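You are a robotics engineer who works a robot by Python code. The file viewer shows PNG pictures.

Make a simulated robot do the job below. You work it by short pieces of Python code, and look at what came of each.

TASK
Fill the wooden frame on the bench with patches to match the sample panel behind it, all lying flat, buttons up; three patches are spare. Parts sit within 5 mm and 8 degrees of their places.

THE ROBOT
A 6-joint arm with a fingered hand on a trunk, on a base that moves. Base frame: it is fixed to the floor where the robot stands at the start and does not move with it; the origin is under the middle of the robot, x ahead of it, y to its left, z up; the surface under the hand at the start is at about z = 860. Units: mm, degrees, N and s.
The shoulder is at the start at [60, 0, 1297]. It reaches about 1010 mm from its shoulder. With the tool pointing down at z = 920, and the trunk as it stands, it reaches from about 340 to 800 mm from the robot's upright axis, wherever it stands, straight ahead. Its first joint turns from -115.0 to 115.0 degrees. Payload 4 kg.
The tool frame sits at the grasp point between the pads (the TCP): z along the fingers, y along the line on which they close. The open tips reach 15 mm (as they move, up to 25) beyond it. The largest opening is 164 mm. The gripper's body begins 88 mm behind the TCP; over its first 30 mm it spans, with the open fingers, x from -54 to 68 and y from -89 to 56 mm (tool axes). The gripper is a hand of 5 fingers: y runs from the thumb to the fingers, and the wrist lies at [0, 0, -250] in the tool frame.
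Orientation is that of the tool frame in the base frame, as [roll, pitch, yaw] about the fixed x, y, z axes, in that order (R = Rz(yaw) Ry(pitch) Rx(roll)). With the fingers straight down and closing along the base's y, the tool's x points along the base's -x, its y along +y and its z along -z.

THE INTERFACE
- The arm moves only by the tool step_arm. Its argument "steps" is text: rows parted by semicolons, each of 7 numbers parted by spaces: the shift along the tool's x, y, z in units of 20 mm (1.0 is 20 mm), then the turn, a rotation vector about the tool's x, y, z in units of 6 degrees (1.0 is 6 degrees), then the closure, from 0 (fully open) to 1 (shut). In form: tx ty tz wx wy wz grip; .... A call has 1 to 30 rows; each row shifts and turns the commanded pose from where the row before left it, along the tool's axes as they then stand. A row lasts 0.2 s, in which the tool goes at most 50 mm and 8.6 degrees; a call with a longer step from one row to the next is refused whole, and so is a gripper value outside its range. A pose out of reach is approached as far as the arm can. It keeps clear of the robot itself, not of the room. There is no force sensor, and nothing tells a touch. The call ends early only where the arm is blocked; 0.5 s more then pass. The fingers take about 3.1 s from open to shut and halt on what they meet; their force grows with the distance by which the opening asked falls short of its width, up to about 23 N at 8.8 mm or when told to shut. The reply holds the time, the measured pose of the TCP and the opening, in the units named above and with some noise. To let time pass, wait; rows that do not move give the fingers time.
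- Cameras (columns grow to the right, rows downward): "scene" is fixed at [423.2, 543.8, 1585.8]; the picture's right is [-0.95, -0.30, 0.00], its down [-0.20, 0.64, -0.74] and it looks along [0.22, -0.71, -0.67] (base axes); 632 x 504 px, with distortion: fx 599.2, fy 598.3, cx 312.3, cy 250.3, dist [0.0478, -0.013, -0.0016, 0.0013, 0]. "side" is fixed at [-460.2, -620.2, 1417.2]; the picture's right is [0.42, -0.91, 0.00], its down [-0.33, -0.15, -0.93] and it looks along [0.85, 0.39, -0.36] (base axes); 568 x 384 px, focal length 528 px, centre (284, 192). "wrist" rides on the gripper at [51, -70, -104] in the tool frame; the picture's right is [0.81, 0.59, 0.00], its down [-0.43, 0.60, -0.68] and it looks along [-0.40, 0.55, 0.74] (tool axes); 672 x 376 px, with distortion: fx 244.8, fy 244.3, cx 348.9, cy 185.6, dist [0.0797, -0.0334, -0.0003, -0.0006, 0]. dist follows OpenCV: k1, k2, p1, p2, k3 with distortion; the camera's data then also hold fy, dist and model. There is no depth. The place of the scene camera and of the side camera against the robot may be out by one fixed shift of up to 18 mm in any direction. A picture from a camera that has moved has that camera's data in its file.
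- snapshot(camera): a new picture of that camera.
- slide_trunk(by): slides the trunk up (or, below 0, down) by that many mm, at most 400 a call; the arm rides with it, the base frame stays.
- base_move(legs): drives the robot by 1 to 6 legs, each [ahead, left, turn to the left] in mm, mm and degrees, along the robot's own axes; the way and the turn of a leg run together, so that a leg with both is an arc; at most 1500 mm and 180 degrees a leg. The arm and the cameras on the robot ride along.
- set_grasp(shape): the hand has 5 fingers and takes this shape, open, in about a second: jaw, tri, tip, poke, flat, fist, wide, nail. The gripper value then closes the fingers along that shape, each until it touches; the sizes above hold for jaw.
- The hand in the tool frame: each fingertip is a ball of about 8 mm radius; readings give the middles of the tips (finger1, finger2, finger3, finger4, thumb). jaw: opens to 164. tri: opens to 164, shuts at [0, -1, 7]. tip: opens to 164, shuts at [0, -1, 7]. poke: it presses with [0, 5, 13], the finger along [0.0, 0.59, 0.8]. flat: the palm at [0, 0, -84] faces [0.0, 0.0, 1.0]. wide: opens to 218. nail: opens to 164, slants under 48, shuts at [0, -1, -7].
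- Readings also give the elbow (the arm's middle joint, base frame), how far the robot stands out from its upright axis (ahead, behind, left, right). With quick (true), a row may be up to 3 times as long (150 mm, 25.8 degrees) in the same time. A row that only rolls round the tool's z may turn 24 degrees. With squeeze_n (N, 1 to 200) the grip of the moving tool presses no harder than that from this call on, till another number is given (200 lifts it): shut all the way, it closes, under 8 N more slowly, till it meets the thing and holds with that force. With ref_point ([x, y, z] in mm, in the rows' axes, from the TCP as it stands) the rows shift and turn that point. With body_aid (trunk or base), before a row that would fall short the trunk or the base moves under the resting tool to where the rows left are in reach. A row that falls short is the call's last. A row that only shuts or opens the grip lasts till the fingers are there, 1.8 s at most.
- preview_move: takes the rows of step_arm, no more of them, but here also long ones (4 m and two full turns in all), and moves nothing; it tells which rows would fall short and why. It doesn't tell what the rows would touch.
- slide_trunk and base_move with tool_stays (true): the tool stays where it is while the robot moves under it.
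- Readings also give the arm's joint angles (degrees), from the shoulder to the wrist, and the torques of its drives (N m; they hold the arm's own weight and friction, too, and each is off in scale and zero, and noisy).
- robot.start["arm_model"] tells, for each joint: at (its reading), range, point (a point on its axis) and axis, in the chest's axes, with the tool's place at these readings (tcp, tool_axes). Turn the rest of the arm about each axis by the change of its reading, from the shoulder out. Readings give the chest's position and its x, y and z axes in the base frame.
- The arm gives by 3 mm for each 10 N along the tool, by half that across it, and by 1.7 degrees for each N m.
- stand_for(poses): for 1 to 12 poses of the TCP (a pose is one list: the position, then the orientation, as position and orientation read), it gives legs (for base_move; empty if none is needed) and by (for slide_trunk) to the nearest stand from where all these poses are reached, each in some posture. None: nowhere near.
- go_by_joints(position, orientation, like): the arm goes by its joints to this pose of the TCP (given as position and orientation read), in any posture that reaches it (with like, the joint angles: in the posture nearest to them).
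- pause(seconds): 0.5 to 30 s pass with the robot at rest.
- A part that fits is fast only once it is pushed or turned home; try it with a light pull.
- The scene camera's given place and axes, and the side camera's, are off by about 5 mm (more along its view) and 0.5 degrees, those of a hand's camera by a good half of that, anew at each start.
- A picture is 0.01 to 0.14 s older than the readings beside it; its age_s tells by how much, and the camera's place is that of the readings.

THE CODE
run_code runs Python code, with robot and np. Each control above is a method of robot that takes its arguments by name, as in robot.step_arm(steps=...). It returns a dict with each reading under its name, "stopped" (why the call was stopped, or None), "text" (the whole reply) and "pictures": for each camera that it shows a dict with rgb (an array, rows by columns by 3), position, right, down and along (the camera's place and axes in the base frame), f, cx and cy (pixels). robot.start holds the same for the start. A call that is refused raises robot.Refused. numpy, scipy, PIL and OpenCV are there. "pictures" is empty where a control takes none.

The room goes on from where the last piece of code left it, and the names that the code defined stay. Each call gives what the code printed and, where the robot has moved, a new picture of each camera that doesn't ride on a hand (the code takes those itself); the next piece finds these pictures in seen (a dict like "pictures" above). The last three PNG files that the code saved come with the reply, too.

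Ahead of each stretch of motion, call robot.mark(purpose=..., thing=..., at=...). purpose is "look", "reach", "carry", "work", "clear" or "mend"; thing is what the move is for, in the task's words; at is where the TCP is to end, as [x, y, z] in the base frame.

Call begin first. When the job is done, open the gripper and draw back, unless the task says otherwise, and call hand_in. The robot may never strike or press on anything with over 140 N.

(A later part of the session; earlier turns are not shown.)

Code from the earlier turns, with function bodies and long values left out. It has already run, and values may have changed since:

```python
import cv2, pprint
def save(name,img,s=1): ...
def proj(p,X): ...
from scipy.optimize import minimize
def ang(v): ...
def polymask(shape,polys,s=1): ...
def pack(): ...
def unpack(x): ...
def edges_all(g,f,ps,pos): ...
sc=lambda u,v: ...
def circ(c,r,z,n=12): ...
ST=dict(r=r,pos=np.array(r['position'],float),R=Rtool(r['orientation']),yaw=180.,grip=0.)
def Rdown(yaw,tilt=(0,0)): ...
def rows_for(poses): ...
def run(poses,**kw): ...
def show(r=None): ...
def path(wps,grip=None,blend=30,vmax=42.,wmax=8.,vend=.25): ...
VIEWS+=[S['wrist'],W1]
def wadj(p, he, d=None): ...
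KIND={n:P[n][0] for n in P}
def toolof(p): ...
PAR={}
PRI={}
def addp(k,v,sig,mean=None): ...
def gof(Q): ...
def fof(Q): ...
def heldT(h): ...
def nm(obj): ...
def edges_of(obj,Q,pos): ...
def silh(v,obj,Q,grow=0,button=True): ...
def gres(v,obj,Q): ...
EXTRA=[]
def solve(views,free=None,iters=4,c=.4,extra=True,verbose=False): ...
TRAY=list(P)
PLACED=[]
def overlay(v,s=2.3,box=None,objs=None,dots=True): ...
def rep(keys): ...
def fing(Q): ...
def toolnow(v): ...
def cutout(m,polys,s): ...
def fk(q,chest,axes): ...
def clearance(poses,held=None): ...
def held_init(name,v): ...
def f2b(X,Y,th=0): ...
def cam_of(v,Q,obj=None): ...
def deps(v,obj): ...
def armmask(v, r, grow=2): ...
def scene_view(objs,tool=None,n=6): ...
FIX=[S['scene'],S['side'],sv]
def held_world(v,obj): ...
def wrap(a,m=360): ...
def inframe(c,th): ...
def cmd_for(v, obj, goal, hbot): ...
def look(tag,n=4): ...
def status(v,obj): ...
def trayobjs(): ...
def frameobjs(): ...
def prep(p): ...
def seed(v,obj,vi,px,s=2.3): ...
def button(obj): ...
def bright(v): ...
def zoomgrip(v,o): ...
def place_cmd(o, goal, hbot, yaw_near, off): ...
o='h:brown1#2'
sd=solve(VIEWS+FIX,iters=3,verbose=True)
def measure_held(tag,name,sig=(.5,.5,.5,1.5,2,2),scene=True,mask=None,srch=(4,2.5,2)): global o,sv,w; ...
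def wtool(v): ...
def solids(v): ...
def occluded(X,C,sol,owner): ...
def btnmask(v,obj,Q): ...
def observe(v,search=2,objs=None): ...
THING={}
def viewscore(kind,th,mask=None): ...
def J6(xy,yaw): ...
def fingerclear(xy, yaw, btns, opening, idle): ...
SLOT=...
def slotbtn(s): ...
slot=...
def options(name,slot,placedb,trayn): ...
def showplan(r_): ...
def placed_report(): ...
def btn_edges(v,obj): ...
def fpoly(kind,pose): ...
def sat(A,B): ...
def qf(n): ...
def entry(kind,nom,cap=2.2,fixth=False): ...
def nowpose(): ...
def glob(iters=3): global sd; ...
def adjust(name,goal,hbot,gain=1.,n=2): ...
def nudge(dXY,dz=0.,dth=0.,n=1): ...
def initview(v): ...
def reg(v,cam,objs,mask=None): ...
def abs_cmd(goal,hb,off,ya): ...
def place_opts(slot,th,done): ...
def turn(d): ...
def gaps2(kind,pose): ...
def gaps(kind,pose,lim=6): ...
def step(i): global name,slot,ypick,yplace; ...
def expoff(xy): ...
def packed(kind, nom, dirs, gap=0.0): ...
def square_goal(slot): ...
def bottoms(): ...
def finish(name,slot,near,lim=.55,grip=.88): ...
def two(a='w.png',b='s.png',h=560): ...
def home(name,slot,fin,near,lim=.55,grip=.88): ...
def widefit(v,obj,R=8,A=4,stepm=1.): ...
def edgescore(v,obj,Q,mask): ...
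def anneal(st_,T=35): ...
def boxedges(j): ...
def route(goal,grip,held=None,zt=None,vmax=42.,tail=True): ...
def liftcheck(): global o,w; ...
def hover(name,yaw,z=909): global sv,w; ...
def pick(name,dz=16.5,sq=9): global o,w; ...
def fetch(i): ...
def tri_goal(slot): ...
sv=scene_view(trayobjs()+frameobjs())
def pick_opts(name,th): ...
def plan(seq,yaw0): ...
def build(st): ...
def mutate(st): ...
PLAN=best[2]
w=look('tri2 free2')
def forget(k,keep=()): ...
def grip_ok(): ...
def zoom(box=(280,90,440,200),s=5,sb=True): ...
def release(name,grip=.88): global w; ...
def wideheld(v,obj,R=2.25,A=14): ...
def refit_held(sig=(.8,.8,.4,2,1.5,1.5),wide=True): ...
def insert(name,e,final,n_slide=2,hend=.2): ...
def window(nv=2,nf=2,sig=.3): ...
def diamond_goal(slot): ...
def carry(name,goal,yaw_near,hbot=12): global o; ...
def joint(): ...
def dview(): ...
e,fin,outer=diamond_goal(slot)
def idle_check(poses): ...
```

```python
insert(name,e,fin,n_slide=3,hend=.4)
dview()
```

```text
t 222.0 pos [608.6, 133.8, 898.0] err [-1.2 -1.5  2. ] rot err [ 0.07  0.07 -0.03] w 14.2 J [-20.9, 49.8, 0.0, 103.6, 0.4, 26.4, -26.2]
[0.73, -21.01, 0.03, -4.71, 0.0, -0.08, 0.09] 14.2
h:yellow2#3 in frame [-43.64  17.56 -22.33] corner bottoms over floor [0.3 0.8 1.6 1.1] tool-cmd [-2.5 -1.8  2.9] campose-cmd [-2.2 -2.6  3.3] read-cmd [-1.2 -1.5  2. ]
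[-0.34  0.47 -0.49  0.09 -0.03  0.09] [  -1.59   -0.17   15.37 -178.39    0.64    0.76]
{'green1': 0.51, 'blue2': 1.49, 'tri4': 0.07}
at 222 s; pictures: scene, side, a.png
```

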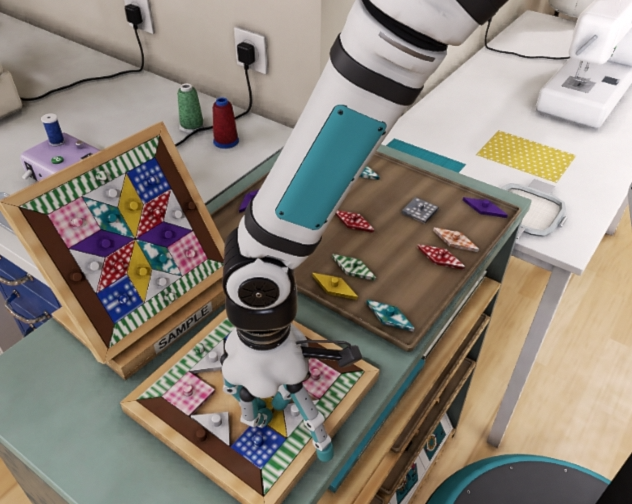

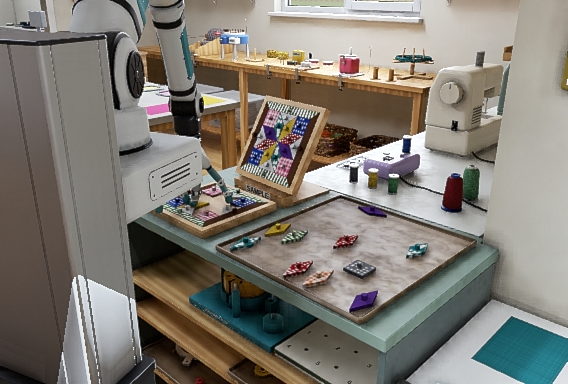

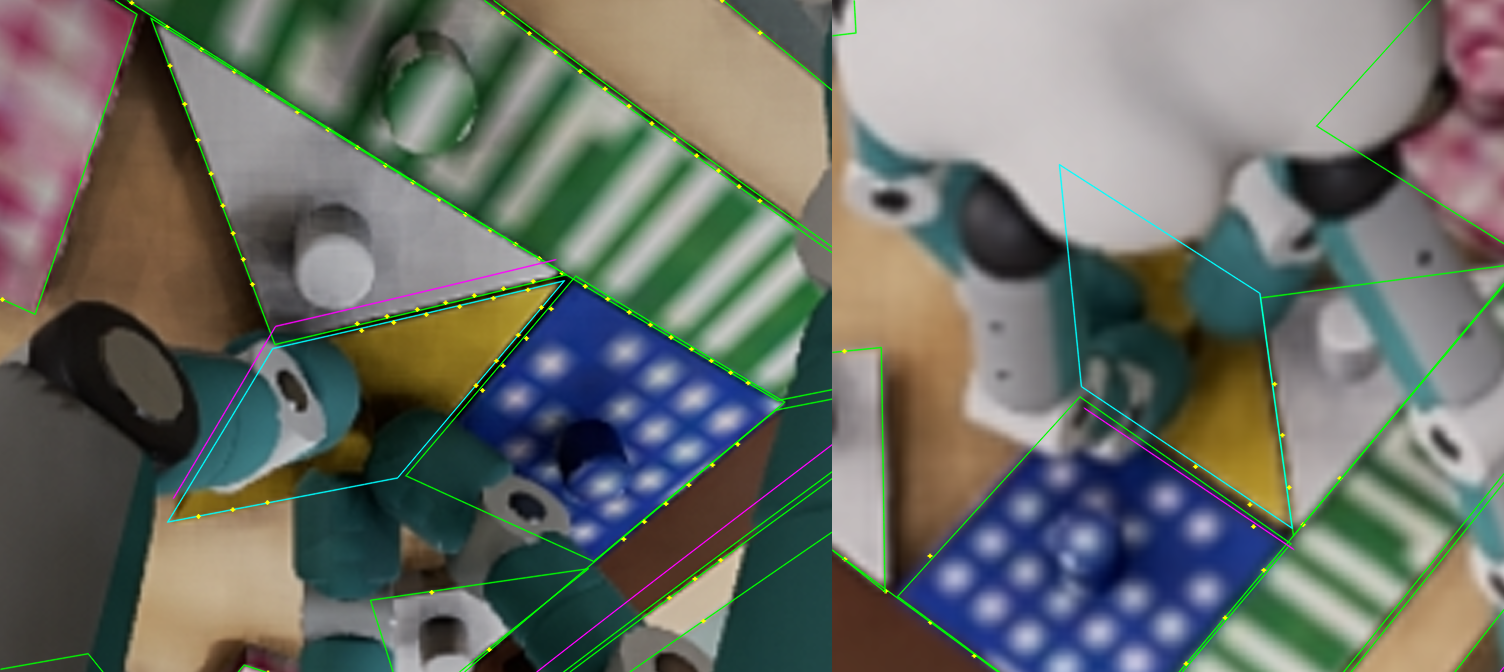

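```python
print(expoff(f2b(*fin)))
ok=home(name,slot,fin,['blue2']); print(ok, gaps('D',qf(name)) if ok else '')
if not ok: dview()
```

```text
[-2.23750866 -0.86807544  1.6       ]
press home [-1.3   1.91]
[-0.36, -20.15, -0.01, -4.43, 0.2, 0.07, 0.11]
h:yellow2#4 in frame [-44.83  19.09 -22.35] corner bottoms over floor [0.2 0.8 1.8 1.2] tool-cmd [-2.4 -2.   3.1] campose-cmd [-1.4 -0.4  1.9] read-cmd [-1.3 -1.6  3.4]
[-0.99 -1.7   1.1   0.02 -0.03  0.07] [  -1.58   -0.44   15.47 -178.41    0.74    0.93]
{'green1': -0.68, 'blue2': -0.04, 'tri4': 0.32}
open 19.3 [14.8 15.  15.7] [0.67, -20.61, -0.05, -4.62, 0.04, -0.04, 0.09]
yellow2 lies at [-44.67  19.39 -23.12]
True {'green1': -0.28, 'blue2': -0.58, 'tri4': 0.55, 'yellow2': -34.81}
at 224 s; pictures: scene, side, w.png
```

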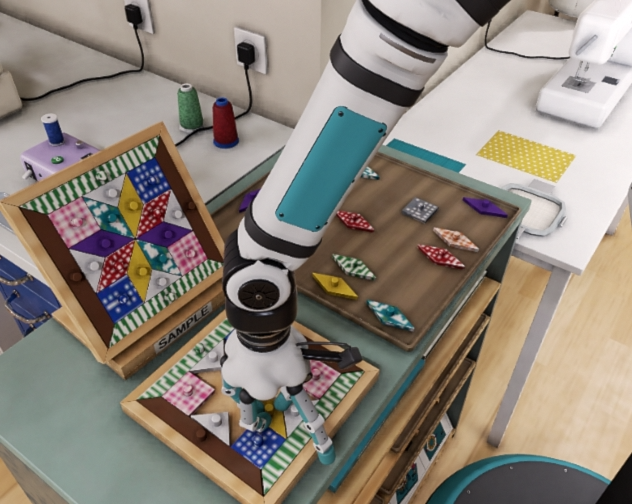

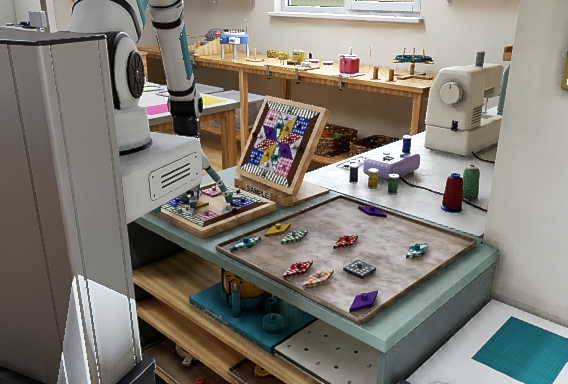

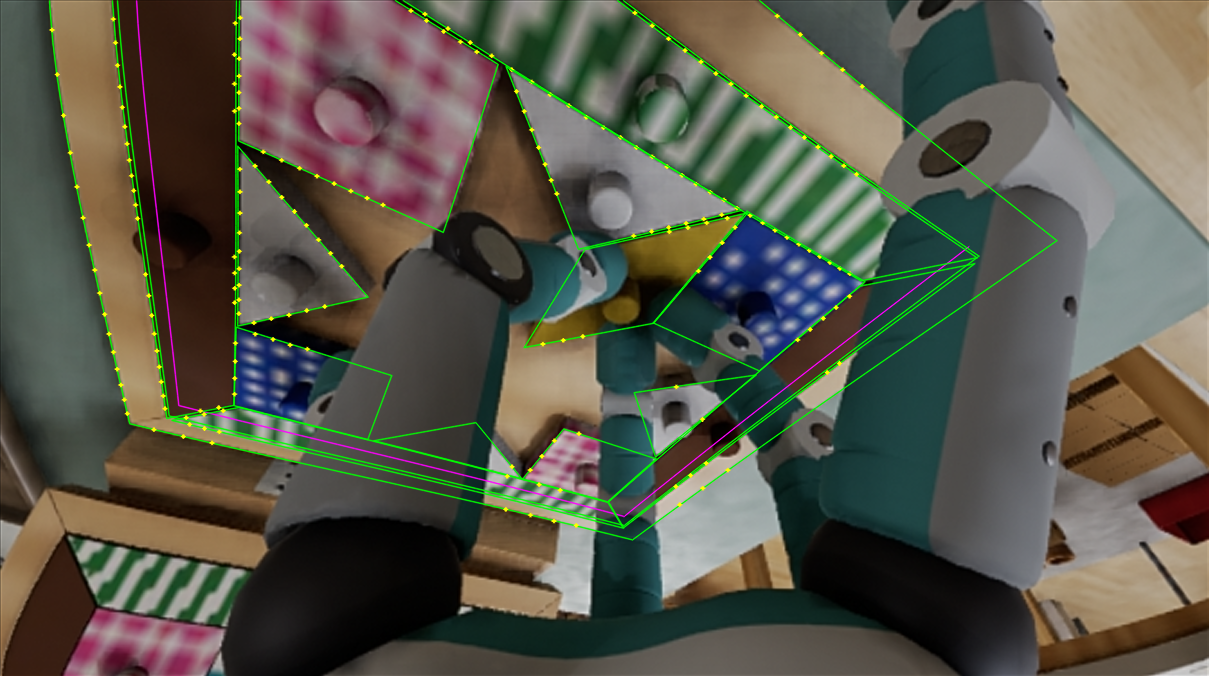

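```python
pick.__defaults__=(16.9,9)
print(fetch(4))
```

```text
red1 red 112 123.0 58.2
route rows 15 clear 79.6 pull (0, 0.5)
t 227.8 pos [601.0, -294.6, 909.5] err [-2.  -2.8  2.9] rot err [0.08 0.05 0.1 ] w 28.9 J [27.5, 50.2, 0.0, 100.2, 0.2, 29.5, -60.7]
wide [8.3 0.  0.  0. ] [7.9 1.  0.  0. ]
patch moved by fit [-0.11  0.12 -0.08] n 26 tool-cmd [-3.3 -2.3  2.2]
last placed yellow2 [-44.69  19.37 -22.98]
width 12.2
t 232.0 pos [602.4, -288.3, 889.1] err [-1.8 -0.1  2.1] rot err [0.08 0.05 0.1 ] w 12.2 J [26.9, 52.7, 0.0, 99.3, 0.2, 27.9, -60.2]
[0.19, -21.03, -0.15, -4.69, 0.01, -0.08, 0.12] [[90.0, -29.2, 2.8], [7.1, 9.9, 4.4], [-4.6, 5.7, 4.2], [-89.5, -28.6, 5.3], [0.7, -13.1, 5.6]]
tool-cmd [-2.5 -1.3  2. ] held [  -0.45   -1.43   16.34 -144.91    0.      0.  ]
held fit [   1.33   -1.     16.42 -143.39   -0.02   -0.01]
True
at 232 s; pictures: scene, side, g.png
```

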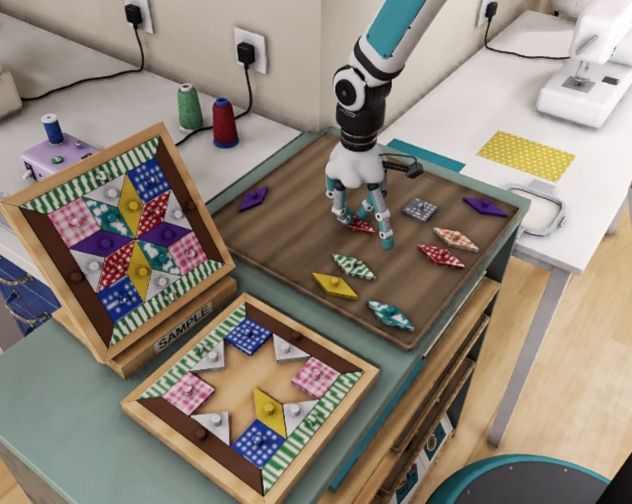

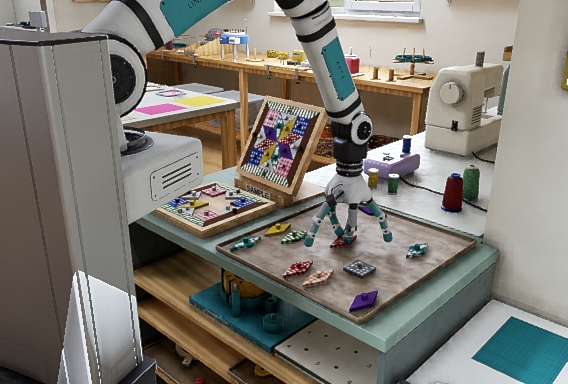

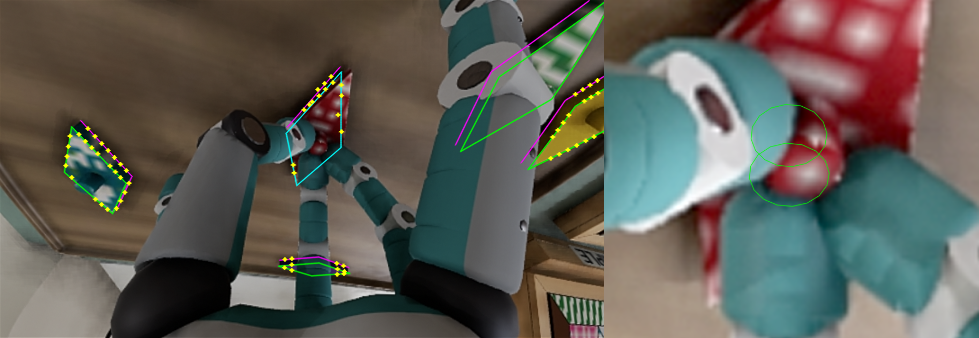

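```python
save('a.png',overlay(w,5,(260,40,460,240)))
```

```text
at 232 s; pictures: a.png
```

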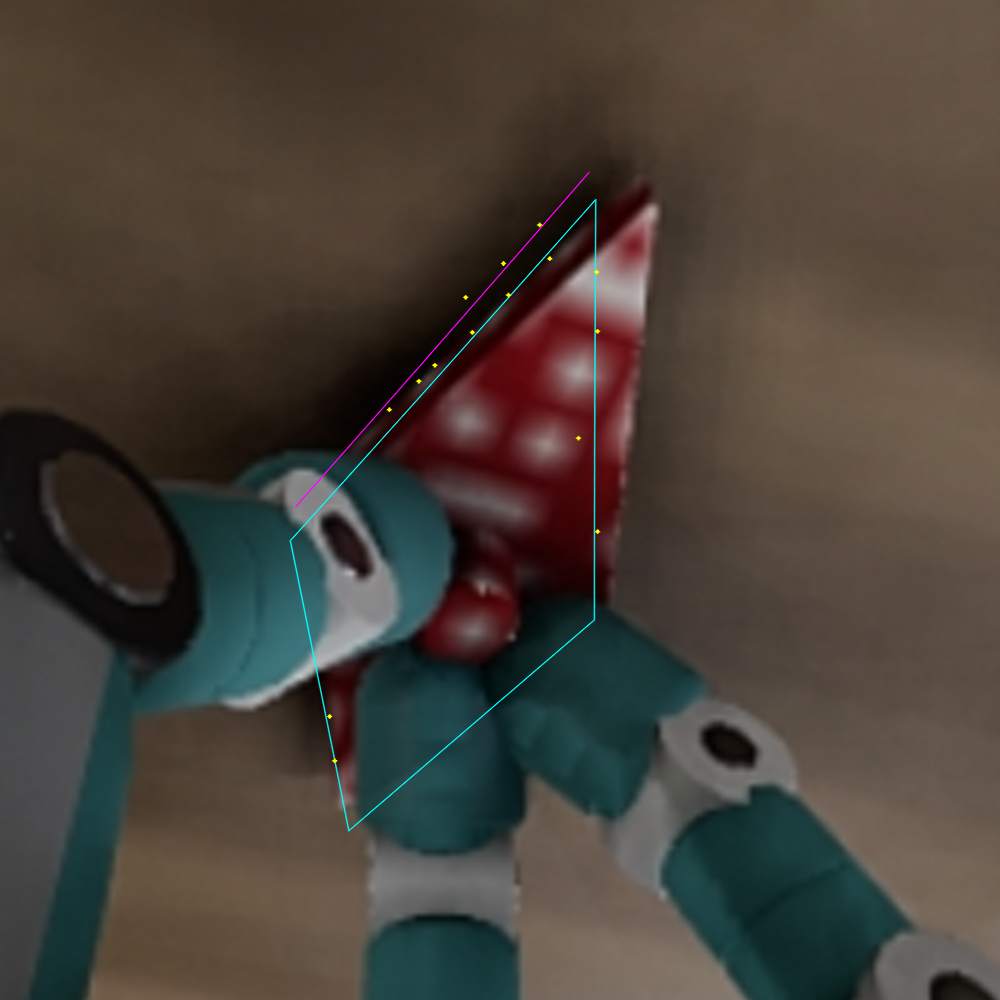

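```python
b=wideheld(w,o); print([(round(s,2),np.round(x,1).tolist()) for s,x in b[:4]])
```

```text
[(np.float64(7.63), [3.6, -1.0, 16.4, -147.4, -0.0, -0.0]), (np.float64(7.57), [3.6, -1.0, 16.4, -148.4, -0.0, -0.0]), (np.float64(7.41), [3.6, -1.7, 16.4, -149.4, -0.0, -0.0]), (np.float64(7.26), [2.8, -0.2, 16.4, -147.4, -0.0, -0.0])]
at 232 s; pictures: none, as the robot has not moved
```

```python
def refit_grip():
    b=wideheld(w,o); PAR[o]=b[0][1].copy(); PRI[o]=(PAR[o].copy(),np.array([1,1,.4,3,.4,.4]))
    for s_ in (2.5,2,1.5): observe(w,s_,[o]); solve([w],free=[o],extra=False)
    print('held refit',np.round(PAR[o],2))
refit_grip(); print(grip_ok())
save('a.png',overlay(w,5,(260,40,460,240)))
e,fin,outer=diamond_goal(slot)
```

```text
held refit [   3.43   -0.74   16.44 -147.38    0.02    0.02]
check the grip [ 3.42902068 -0.74099317] [11.2564126  10.29327771 12.65672168]
False
entry [-18.13  42.58 112.02] {'brown2': 1.39, 'blue2': 1.77, 'tri3': 0.4, 'yellow2': 0.4}
final [-19.64  44.15 112.5 ] {'brown2': -0.03, 'blue2': -0.02, 'tri3': 0.36, 'yellow2': 0.36} press on ['blue2']
at 232 s; pictures: a.png
```

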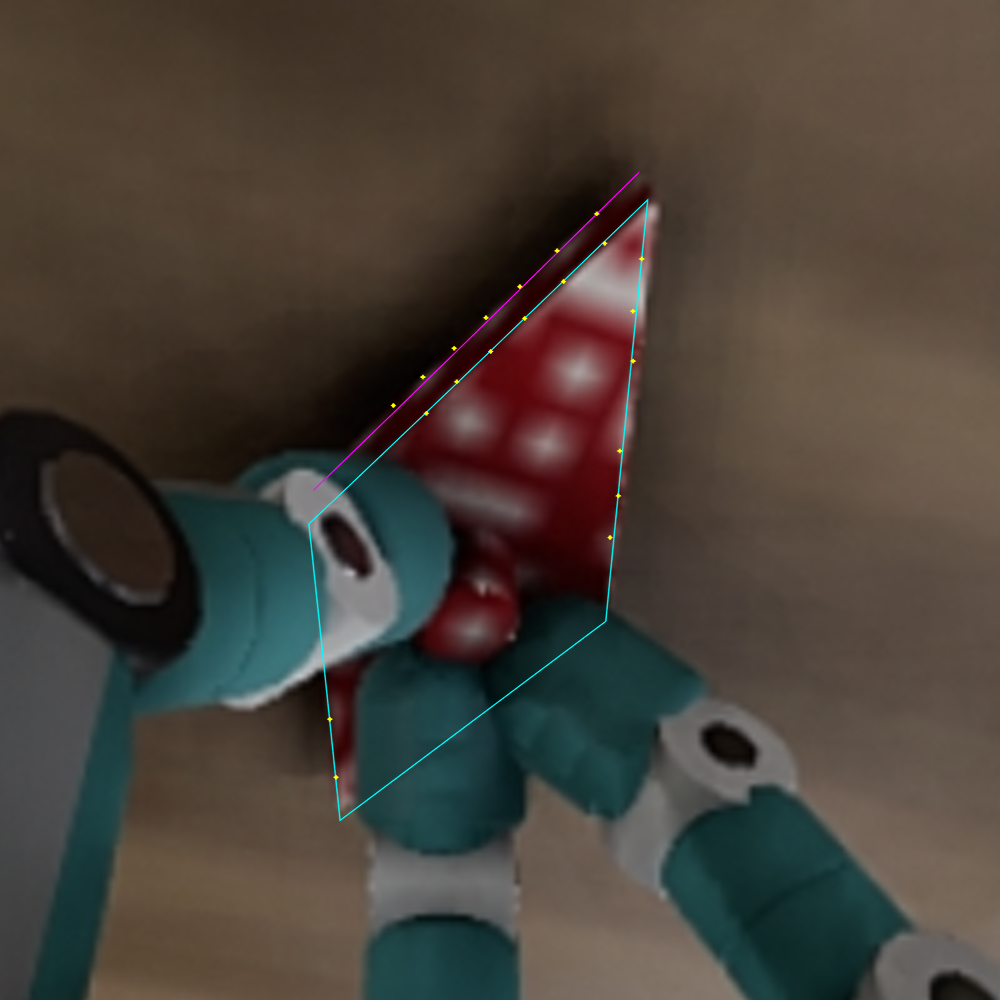

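```python
for n in PLACED: print(n,np.round(qf(n),2))
```

```text
brown2 [  0.67  97.57 179.84]
brown1 [  0.51 -98.     0.03]
green1 [-97.73  -0.45 -89.97]
green2 [97.97  0.6  89.95]
blue1 [ 61.58 -61.55  -0.15]
pink1 [ 61.21  60.66 -89.9 ]
pink2 [-60.64 -61.1    0.25]
blue2 [-61.92  61.52  -0.37]
tri2 [74.37  0.53 89.94]
tri3 [ -0.07  73.78 177.94]
tri4 [-74.56   0.18 -89.89]
tri1 [  0.64 -74.07   0.3 ]
yellow2 [-44.69  19.37 -22.98]
at 232 s; pictures: none, as the robot has not moved
```

```python
def slide_pose(fin,dirn,d,phi,walls):
    u=np.array([np.cos(np.radians(dirn)),np.sin(np.radians(dirn))]); n=np.array([-u[1],u[0]]); best=None
    for t in np.arange(-9,9.01,.1):
        q=np.r_[np.array(fin[:2])-d*u+t*n,fin[2]+phi]; g=gaps2('D',q); s=min(g[k] for k in walls)
        if best is None or s>best[0]: best=(s,q)
    return best[1]
def tips_vs_buttons(c):
    tp=np.array(ST['r']['fingertips']); R=Rdown(c[3]); out=[]
    for k in (0,3):
        p=np.array(c[:3])+R@tp[k]
        out.append(min((round(float(np.linalg.norm(button('q:'+n)[:2]-p[:2])),1),n) for n in PLACED)+(round(float(p[2]),1),))
    return out
for d,phi in ((30,8),(28,8),(26,7),(22,4.5),(18,2),(14,0),(9,0),(4,0),(0,0)):
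    q=slide_pose(fin,135,d,phi,['yellow2','tri3']); c=place_cmd(o,q,.5,yplace,expoff(f2b(*q))+[0,0,.7])
    print(d,phi,np.round(q,1),gaps('D',q,6),np.round(c,1),tips_vs_buttons(c))
```

```text
30 8 [  2.8  24.1 120.5] {'tri3': 1.41, 'yellow2': 1.5} [656.1 120.5 897.2  68.7] [(26.5, 'brown2', 894.4), (27.5, 'tri1', 891.9)]
28 8 [  1.2  25.4 120.5] {'tri3': 1.33, 'yellow2': 1.29} [655.  122.2 897.2  68.7] [(28.5, 'brown2', 894.4), (29.3, 'tri1', 891.9)]
26 7 [ -0.4  26.6 119.5] {'tri3': 1.08, 'yellow2': 1.05} [653.8 123.9 897.2  67.7] [(29.5, 'brown2', 894.4), (29.5, 'pink2', 891.9)]
22 4.5 [ -3.7  29.  117. ] {'tri3': 0.69, 'yellow2': 0.65} [651.4 127.3 897.2  65.2] [(31.3, 'brown2', 894.4), (22.3, 'pink2', 891.9)]
18 2 [ -6.8  31.6 114.5] {'tri3': 0.42, 'yellow2': 0.48} [649.1 130.8 897.2  62.7] [(33.2, 'brown2', 894.4), (16.3, 'pink2', 891.9)]
14 0 [ -9.8  34.2 112.5] {'tri3': 0.41, 'yellow2': 0.38} [647.  134.3 897.2  60.7] [(35.6, 'brown2', 894.4), (13.6, 'pink2', 891.9)]
9 0 [-13.3  37.7 112.5] {'tri3': 0.41, 'yellow2': 0.34} [644.8 138.8 897.2  60.7] [(40.6, 'brown2', 894.4), (14.8, 'pink2', 891.9)]
4 0 [-16.8  41.3 112.5] {'brown2': 2.79, 'blue2': 2.83, 'tri3': 0.31, 'yellow2': 0.4} [642.7 143.4 897.2  60.7] [(45.6, 'brown2', 894.4), (17.4, 'pink2', 891.9)]
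0 0 [-19.6  44.1 112.5] {'brown2': -0.03, 'blue2': -0.02, 'tri3': 0.36, 'yellow2': 0.36} [641.  147.  897.2  60.7] [(49.6, 'brown2', 894.4), (20.2, 'pink2', 891.9)]
at 232 s; pictures: none, as the robot has not moved
```

```python
def tips_vs_buttons(c):
    tp=np.array(ST['r']['fingertips']); R=Rdown(c[3]); out=[]; off=expoff(c[:2])+[0,0,.7]
    for k in (0,3):
        p=np.array(c[:3])+off+R@tp[k]
        def dd(n):
            r=np.linalg.norm(button('q:'+n)[:2]-p[:2]); return np.hypot(max(r-6,0),max(p[2]-892.6,0))-8
        out.append(min((round(float(dd(n)),1),n) for n in PLACED)+(round(float(p[2]),1),))
    return out
for yp in (yplace,yplace+180):
  for d,phi in ((30,8),(26,7),(22,4.5),(18,2),(14,0),(9,0),(4,0),(0,0)):
    q=slide_pose(fin,135,d,phi,['yellow2','tri3']); c=place_cmd(o,q,2,yp,expoff(f2b(*q))+[0,0,.7])
    print(d,phi,np.round(c,1),tips_vs_buttons(c))
print(PLAN)
```

```text
30 8 [656.1 120.5 898.7  68.7] [(14.0, 'brown2', 898.2), (15.4, 'tri1', 895.7)]
26 7 [653.8 123.9 898.7  67.7] [(16.8, 'brown2', 898.2), (14.0, 'pink2', 895.7)]
22 4.5 [651.4 127.3 898.7  65.2] [(18.3, 'brown2', 898.2), (6.6, 'pink2', 895.7)]
18 2 [649.1 130.8 898.7  62.7] [(20.0, 'brown2', 898.2), (0.6, 'pink2', 895.7)]
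14 0 [647.  134.3 898.7  60.7] [(22.2, 'brown2', 898.2), (-1.9, 'pink2', 895.7)]
9 0 [644.8 138.8 898.7  60.7] [(27.1, 'brown2', 898.2), (-0.6, 'pink2', 895.7)]
4 0 [642.7 143.4 898.7  60.7] [(32.0, 'brown2', 898.2), (2.2, 'pink2', 895.7)]
0 0 [641.  147.  898.7  60.7] [(36.0, 'brown2', 898.2), (5.1, 'pink2', 895.7)]
30 8 [657.2 127.4 898.7 248.7] [(15.4, 'tri1', 898.2), (24.1, 'brown2', 895.7)]
26 7 [655.  130.8 898.7 247.7] [(11.7, 'tri1', 898.2), (23.8, 'brown2', 895.7)]
22 4.5 [652.9 134.1 898.7 245.2] [(6.6, 'tri1', 898.2), (24.8, 'brown2', 895.7)]
18 2 [650.9 137.6 898.7 242.7] [(3.3, 'tri1', 898.2), (26.0, 'brown2', 895.7)]
14 0 [649.1 141.  898.7 240.7] [(3.0, 'tri1', 898.2), (26.6, 'brown2', 895.7)]
9 0 [646.9 145.5 898.7 240.7] [(6.0, 'tri1', 898.2), (26.1, 'brown2', 895.7)]
4 0 [644.8 150.1 898.7 240.7] [(9.8, 'tri1', 898.2), (26.2, 'brown2', 895.7)]
0 0 [643.  153.7 898.7 240.7] [(13.0, 'tri1', 898.2), (26.7, 'brown2', 895.7)]
[('tri3', 'tri L', 120.0, 1.5, np.float64(-61.9), np.float64(40.7), np.float64(5.8)), ('tri4', 'tri N', 120.0, 1.5, np.float64(44.5), np.float64(130.7), np.float64(5.8)), ('tri1', 'tri R', 230.0, 1.1, np.float64(216.5), np.float64(110.7), np.float64(4.2)), ('yellow2', 'yellow 157', 0.0, 1.2, np.float64(161.5), np.float64(138.2), np.float64(4.1)), ('red1', 'red 112', 35.0, 1.1, np.float64(123.0), np.float64(58.2), np.float64(3.9)), ('purple1', 'purple 67', 35.0, 1.1, np.float64(125.5), np.float64(193.2), np.float64(2.5)), ('teal1', 'teal 22', 95.0, 1.8, np.float64(241.2), np.float64(268.2), np.float64(3.9)), ('yellow1', 'yellow 337', 100.0, 1.9, np.float64(240.4), np.float64(218.2), np.float64(2.5)), ('red2', 'red 292', 35.0, 1.1, np.float64(125.2), np.float64(238.2), np.float64(3.9)), ('purple2', 'purple 247', 90.0, 1.8, np.float64(163.7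), np.float64(138.2), np.float64(5.6)), ('teal2', 'teal 202', 35.0, 1.1, np.float64(124.7), np.float64(148.2), np.float64(3.0))]
at 232 s; pictures: none, as the robot has not moved
```

```python
liftcheck()
refit_grip(); save('a.png',overlay(w,5,(260,40,460,240)))
```

```text
12.2 [[90.0, -29.2, 2.8], [7.1, 9.9, 4.4], [-4.6, 5.7, 4.2], [-89.5, -28.6, 5.3], [0.7, -13.1, 5.6]]
[   3.2    -0.47   16.47 -147.18    0.18    0.31] 19
held refit [   3.08   -0.39   16.49 -147.1     0.17    0.32]
at 233 s; pictures: scene, side, g.png, a.png
```

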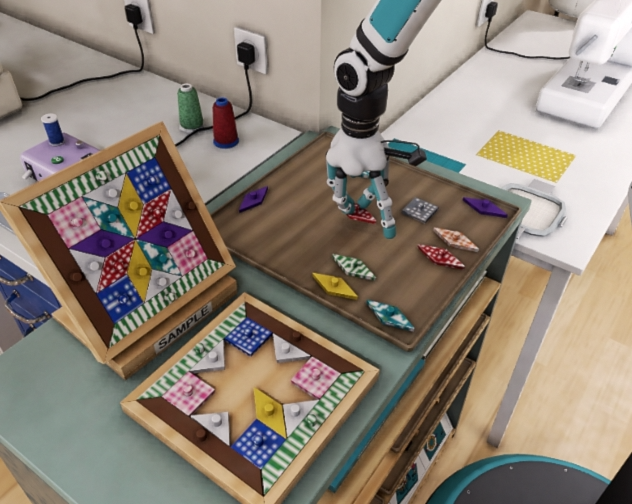

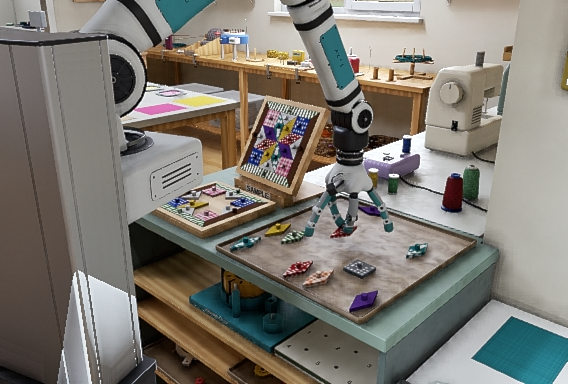

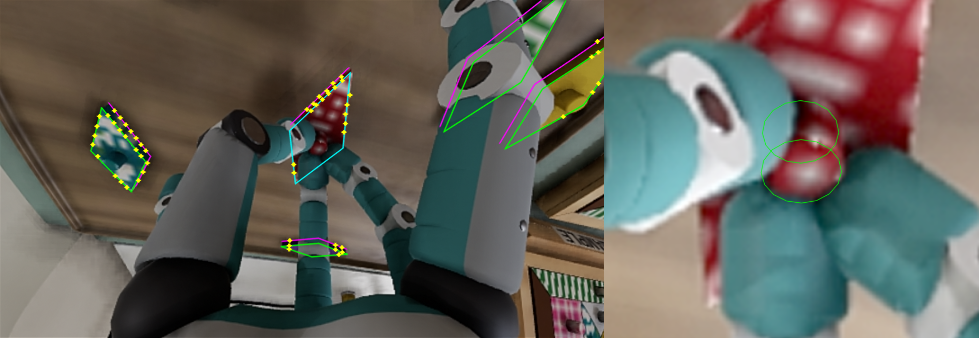

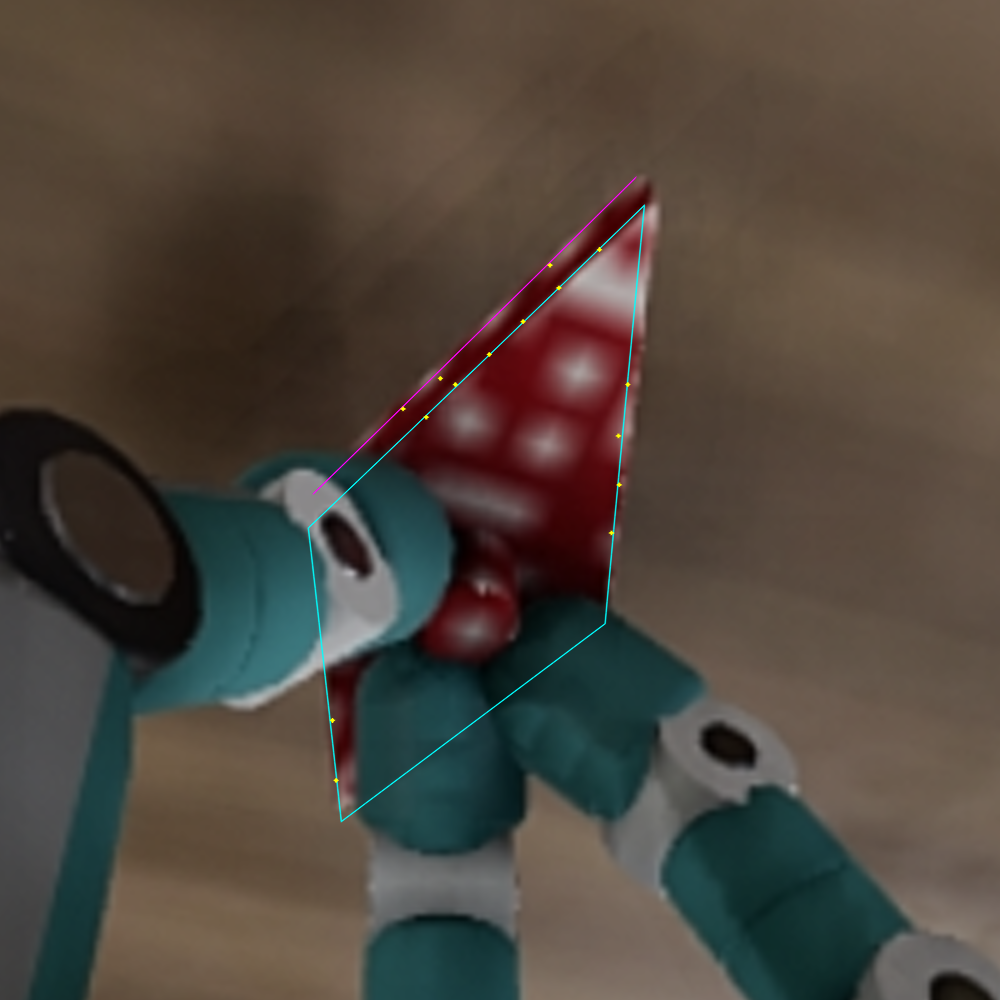

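```python
def rawcrop(v,box,s=8,g=.7):
    im=v['rgb'][box[1]:box[3],box[0]:box[2]].astype(float)/255
    return (np.clip(cv2.resize(im,None,fx=s,fy=s,interpolation=cv2.INTER_CUBIC),0,1)**g*255).astype(np.uint8)
def strips(v,obj,R=6,s=8):
    # unrolled strips along each model edge: rows = offset along normal
    p=cam_of(v,PAR,obj); out=[]
    for A,B,tag in edges_of(obj,PAR,p['position']):
        if tag=='hid' or 'bot' in tag: continue
        t=np.linspace(-.08,1.08,900); uv=proj(p,A+(B-A)*t[:,None]); d=np.gradient(uv,axis=0); d/=np.linalg.norm(d,axis=1)[:,None]; n=np.c_[d[:,1],-d[:,0]]
        c=proj(p,heldT(PAR[obj])[:3,3]) if obj[0]=='h' else proj(p,np.r_[PAR[obj][:2],882.6])
        if ((uv[450]-c)@n[450])<0: n=-n
        of=np.linspace(R,-R,2*R*s+1); P=(uv[None]+of[:,None,None]*n[None]).astype(np.float32)
        im=cv2.remap(v['rgb'],P[...,0],P[...,1],cv2.INTER_CUBIC); im=((im/255.)**.7*255).astype(np.uint8)
        im[R*s,::6]=(0,255,255); im[R*s-s,::18]=(255,255,0); im[R*s+s,::18]=(255,255,0); cv2.putText(im,tag,(4,14),0,.5,(255,255,255),1)
        out+= [im,np.zeros((4,900,3),np.uint8)]
    return np.vstack(out)
save('a.png',rawcrop(w,(315,65,405,210),7)); save('b.png',strips(w,o,7,10))
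```

```text
at 233 s; pictures: a.png, b.png
```

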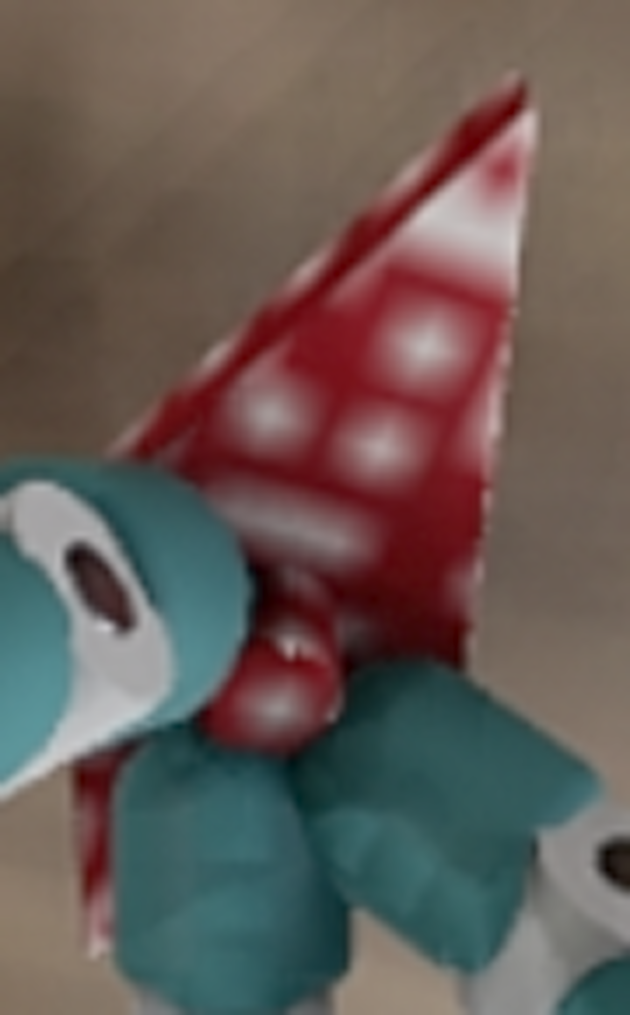

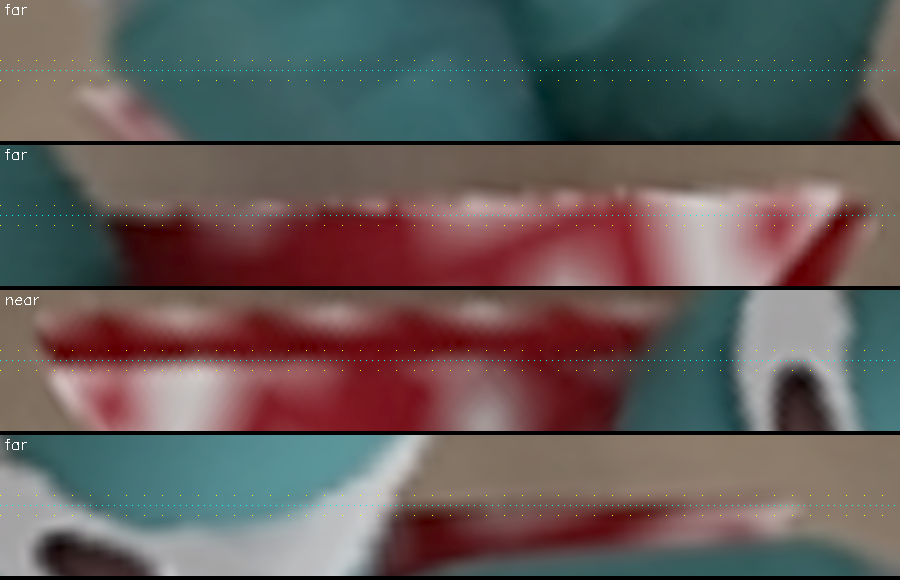

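```python
def manual(v,obj,pts,wt=1.5):
    # pts: (strip number, strip column 0..900, outward offset in px)
    p=cam_of(v,PAR,obj); E=edges_of(obj,PAR,p['position']); idx=[i for i,(A,B,tag) in enumerate(E) if tag!='hid' and 'bot' not in tag]; rows=[]
    c=proj(p,heldT(PAR[obj])[:3,3]) if obj[0]=='h' else proj(p,np.r_[PAR[obj][:2],882.6])
    for k,col,of in pts:
        A,B,_=E[idx[k]]; t=-.08+1.16*col/899; uv=proj(p,A+(B-A)*np.array([t,t+.01])[:,None]); d=uv[1]-uv[0]; d/=np.linalg.norm(d); n=np.array([d[1],-d[0]])
        if (proj(p,(A+B)/2)-c)@n<0: n=-n
        rows.append((idx[k],t,*(uv[0]+of*n),*n,50,wt))
    v['obs'][obj]=np.array(rows)
manual(w,o,[(1,150,.6),(1,300,1.2),(1,500,2.0),(1,700,2.5),(1,820,3.),(2,100,-.6),(2,200,-.5),(2,320,-.3),(2,490,0),(3,450,.2),(3,600,.2),(3,760,.1)])
PRI[o]=(PAR[o]*[1,1,1,1,0,0],np.array([2,2,.4,4,.4,.4])); solve([w],free=[o],extra=False); print(np.round(PAR[o],2),np.round(gres(w,o,PAR),2))
save('a.png',overlay(w,7,(315,65,405,210))); save('b.png',strips(w,o,7,10))
```

```text
[   4.12   -0.97   16.45 -148.36    0.03   -0.04] [ 0.22  0.01 -0.2  -0.02 -0.06 -0.21 -0.04  0.06  0.16 -0.39 -0.06  0.37]
at 233 s; pictures: a.png, b.png
```

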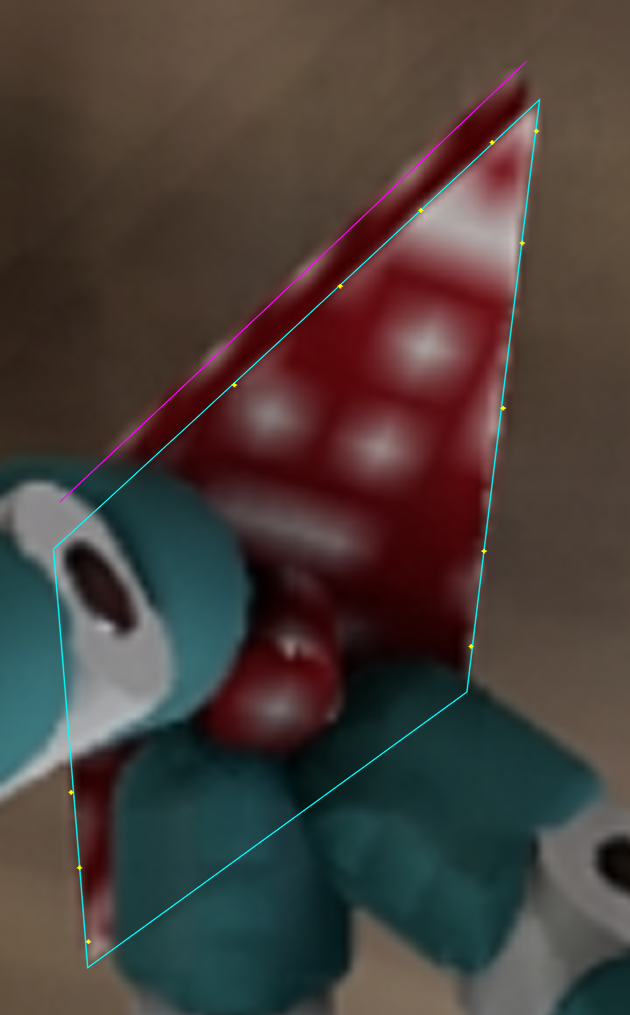

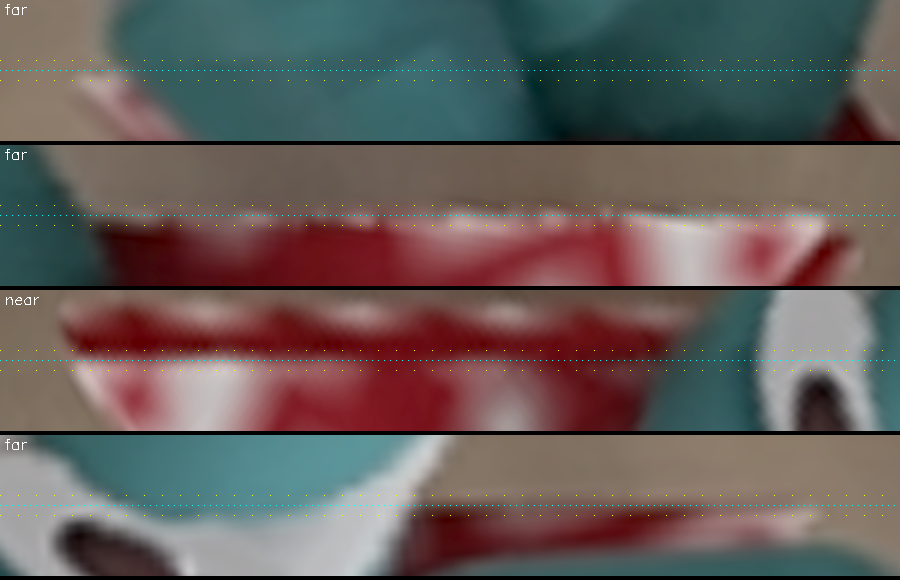

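```python
HOLD=(PAR[o].copy(),w['obs'][o].copy())
e=slide_pose(fin,135,29,8,['yellow2','tri3']); print(e)
carry(name,e,yplace+190,11.5)
print('auto',np.round(PAR[o],2)); AUTO=PAR[o].copy(); PAR[o]=HOLD[0].copy(); save('b.png',strips(w,o,7,10)); dview()
```

```text
[  1.99790024  24.77297279 120.5       ]
route rows 20 clear 28.9 pull (30, 0.5)
t 238.6 pos [654.8, 128.2, 911.7] err [-1.8 -0.8  3.5] rot err [ 0.06 -0.13 -0.37] w 13.0 J [-18.7, 52.0, 0.0, 95.6, 0.2, 32.1, -140.8]
[[89.9, -28.6, 5.1], [6.1, 9.7, 4.1], [-4.6, 5.7, 4.2], [-89.5, -28.6, 5.3], [0.7, -13.1, 5.6]]
h:red1#3 in frame [  2.56  24.59 120.32] corner bottoms over floor [12.5 12.1 11.8 12.2] tool-cmd [-2.  -1.2  3. ] campose-cmd [-3.9 -0.3  3.4] read-cmd [-1.8 -0.8  3.5]
[ 1.62 -1.   -0.35  0.03 -0.11 -0.09] [   4.1    -1.1    16.46 -148.34   -0.26   -0.15]
wide [(np.float64(8.15), [0.0, 0.0, 0.0]), (np.float64(7.79), [0.8, 0.8, 2.0])]
h:red1#3 in frame [  2.54  24.56 120.38] corner bottoms over floor [12.5 12.1 11.8 12.1] tool-cmd [-2.  -1.1  3. ] campose-cmd [-3.9 -0.3  3.4] read-cmd [-1.8 -0.8  3.5]
[   4.13   -1.09   16.47 -148.28   -0.35   -0.13] 21 {'tri3': 1.17, 'yellow2': 1.64}
h:red1#3 in frame [  2.56  24.53 120.39] corner bottoms over floor [12.5 12.2 11.8 12.1] tool-cmd [-2.  -1.2  3. ] campose-cmd [-3.9 -0.3  3.4] read-cmd [-1.8 -0.8  3.5]
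{'tri3': 1.11, 'yellow2': 1.65}
auto [   4.13   -1.08   16.47 -148.29   -0.39   -0.12]
at 239 s; pictures: scene, side, b.png, a.png
```

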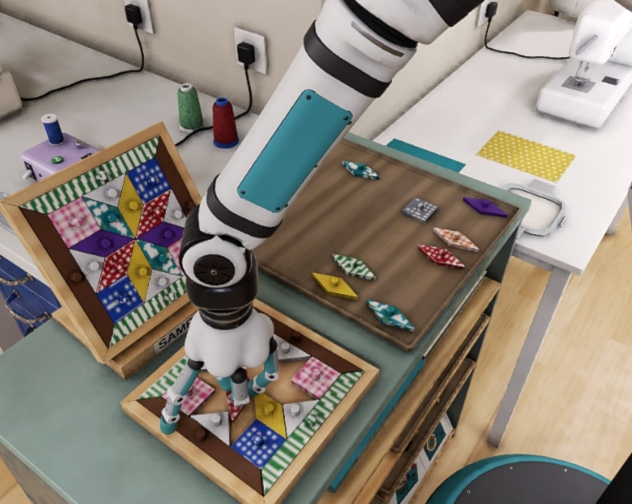

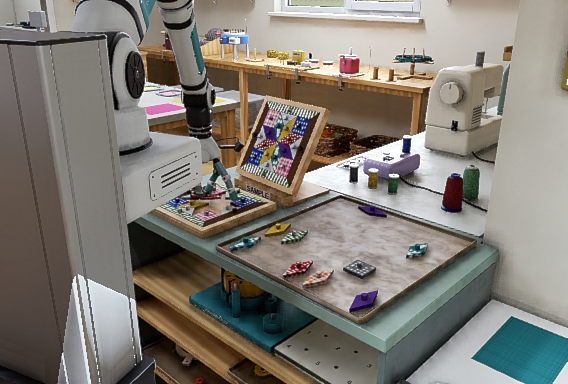

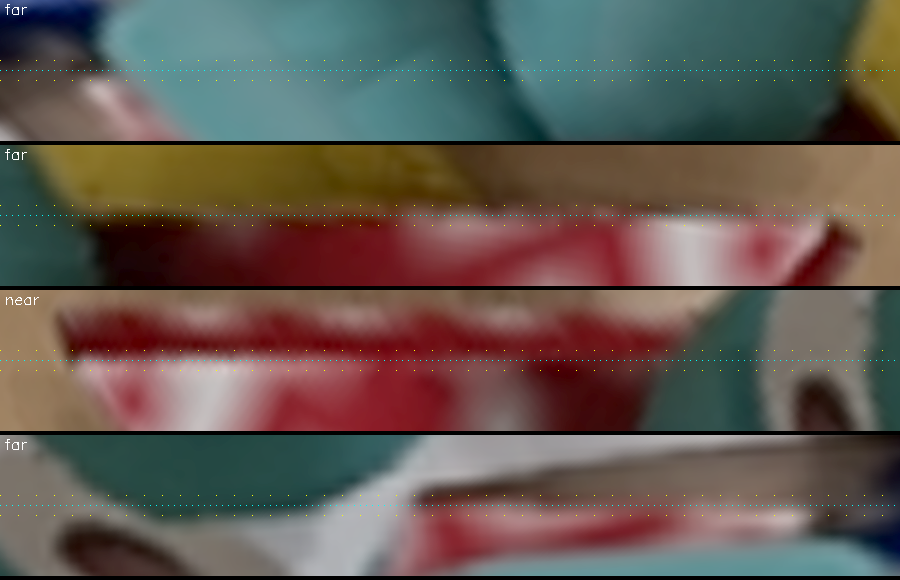

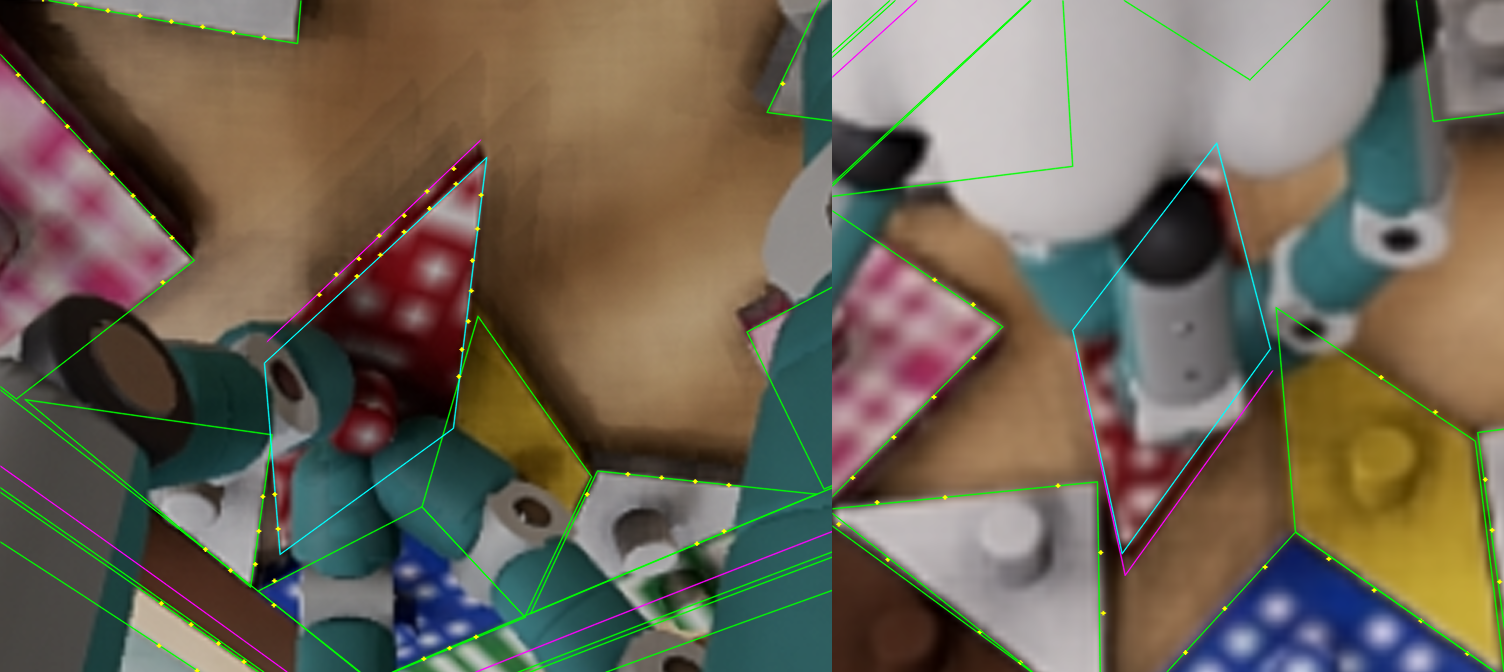

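```python
def slide_in(fin,dirn,walls,seq,hs=1.5,hend=.4):
    P=[slide_pose(fin,dirn,d,phi,walls) for d,phi in seq]; e=P[0]
    hb=held_world(w,o)[0][2]-PAR['t'][0]-PAR['fdim'][3]
    s_=[(e,h_) for h_ in (10.3,7.5,4.5,2.2) if h_<hb-.8]+[(q,hs) for q in P[1:]]+[(P[-1],hend)]
    run([[*cmd_for(w,o,g,h_),1.] for g,h_ in s_]); show(); print(ST['r']['joint torques'],ST['r']['fingertips'])
    keep=PAR[o].copy(); PAR[o]=keep*[1,1,1,1,.4,.4]; op=o
    measure_held(name+' in',name,sig=(.6,.6,.5,1.5,1,1),srch=(3,2,2)); PAR[op]=keep
    print(gaps(KIND[name],nowpose()))
e,fin,outer=diamond_goal(slot)
print(ST['r']['joint torques'])
slide_in(fin,135,['yellow2','tri3'],[(29,8),(26,6.8),(22,4.5),(18,2),(13,0),(8,0),(3.5,0),(1,0),(0,0)])
save('b.png',strips(w,o,7,10)); dview()
```

```text
entry [-18.21  42.57 112.08] {'brown2': 1.41, 'blue2': 1.68, 'tri3': 0.39, 'yellow2': 0.39}
final [-19.6   44.01 112.5 ] {'brown2': 0.11, 'blue2': -0.02, 'tri3': 0.35, 'yellow2': 0.36} press on ['blue2']
[0.56, -21.74, -0.04, -5.4, -0.02, -0.13, 0.12]
t 241.7 pos [640.8, 153.4, 900.2] err [-2.  -1.2  3.8] rot err [-0.26  0.14  0.24] w 12.9 J [-21.7, 53.2, 0.0, 95.6, -0.2, 31.2, -130.2]
[0.53, -21.44, -0.26, -5.61, 0.09, 0.05, 0.07] [[89.9, -28.6, 5.1], [5.5, 11.3, 3.7], [-4.6, 5.7, 4.2], [-89.5, -28.6, 5.3], [0.7, -13.1, 5.6]]
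h:red1#4 in frame [-19.58  42.03 112.28] corner bottoms over floor [0.7 0.6 0.4 0.4] tool-cmd [-2.4 -2.5  3.1] campose-cmd [-2.9 -2.1  2.1] read-cmd [-2.  -1.2  3.8]
[ 0.07 -0.67  0.93  0.08 -0.12 -0.1 ] [   4.6    -1.12   16.44 -149.01   -0.27   -0.14]
{'brown2': 2.02, 'blue2': 0.18, 'tri3': 1.71, 'yellow2': -0.99}
at 242 s; pictures: scene, side, b.png, a.png
```

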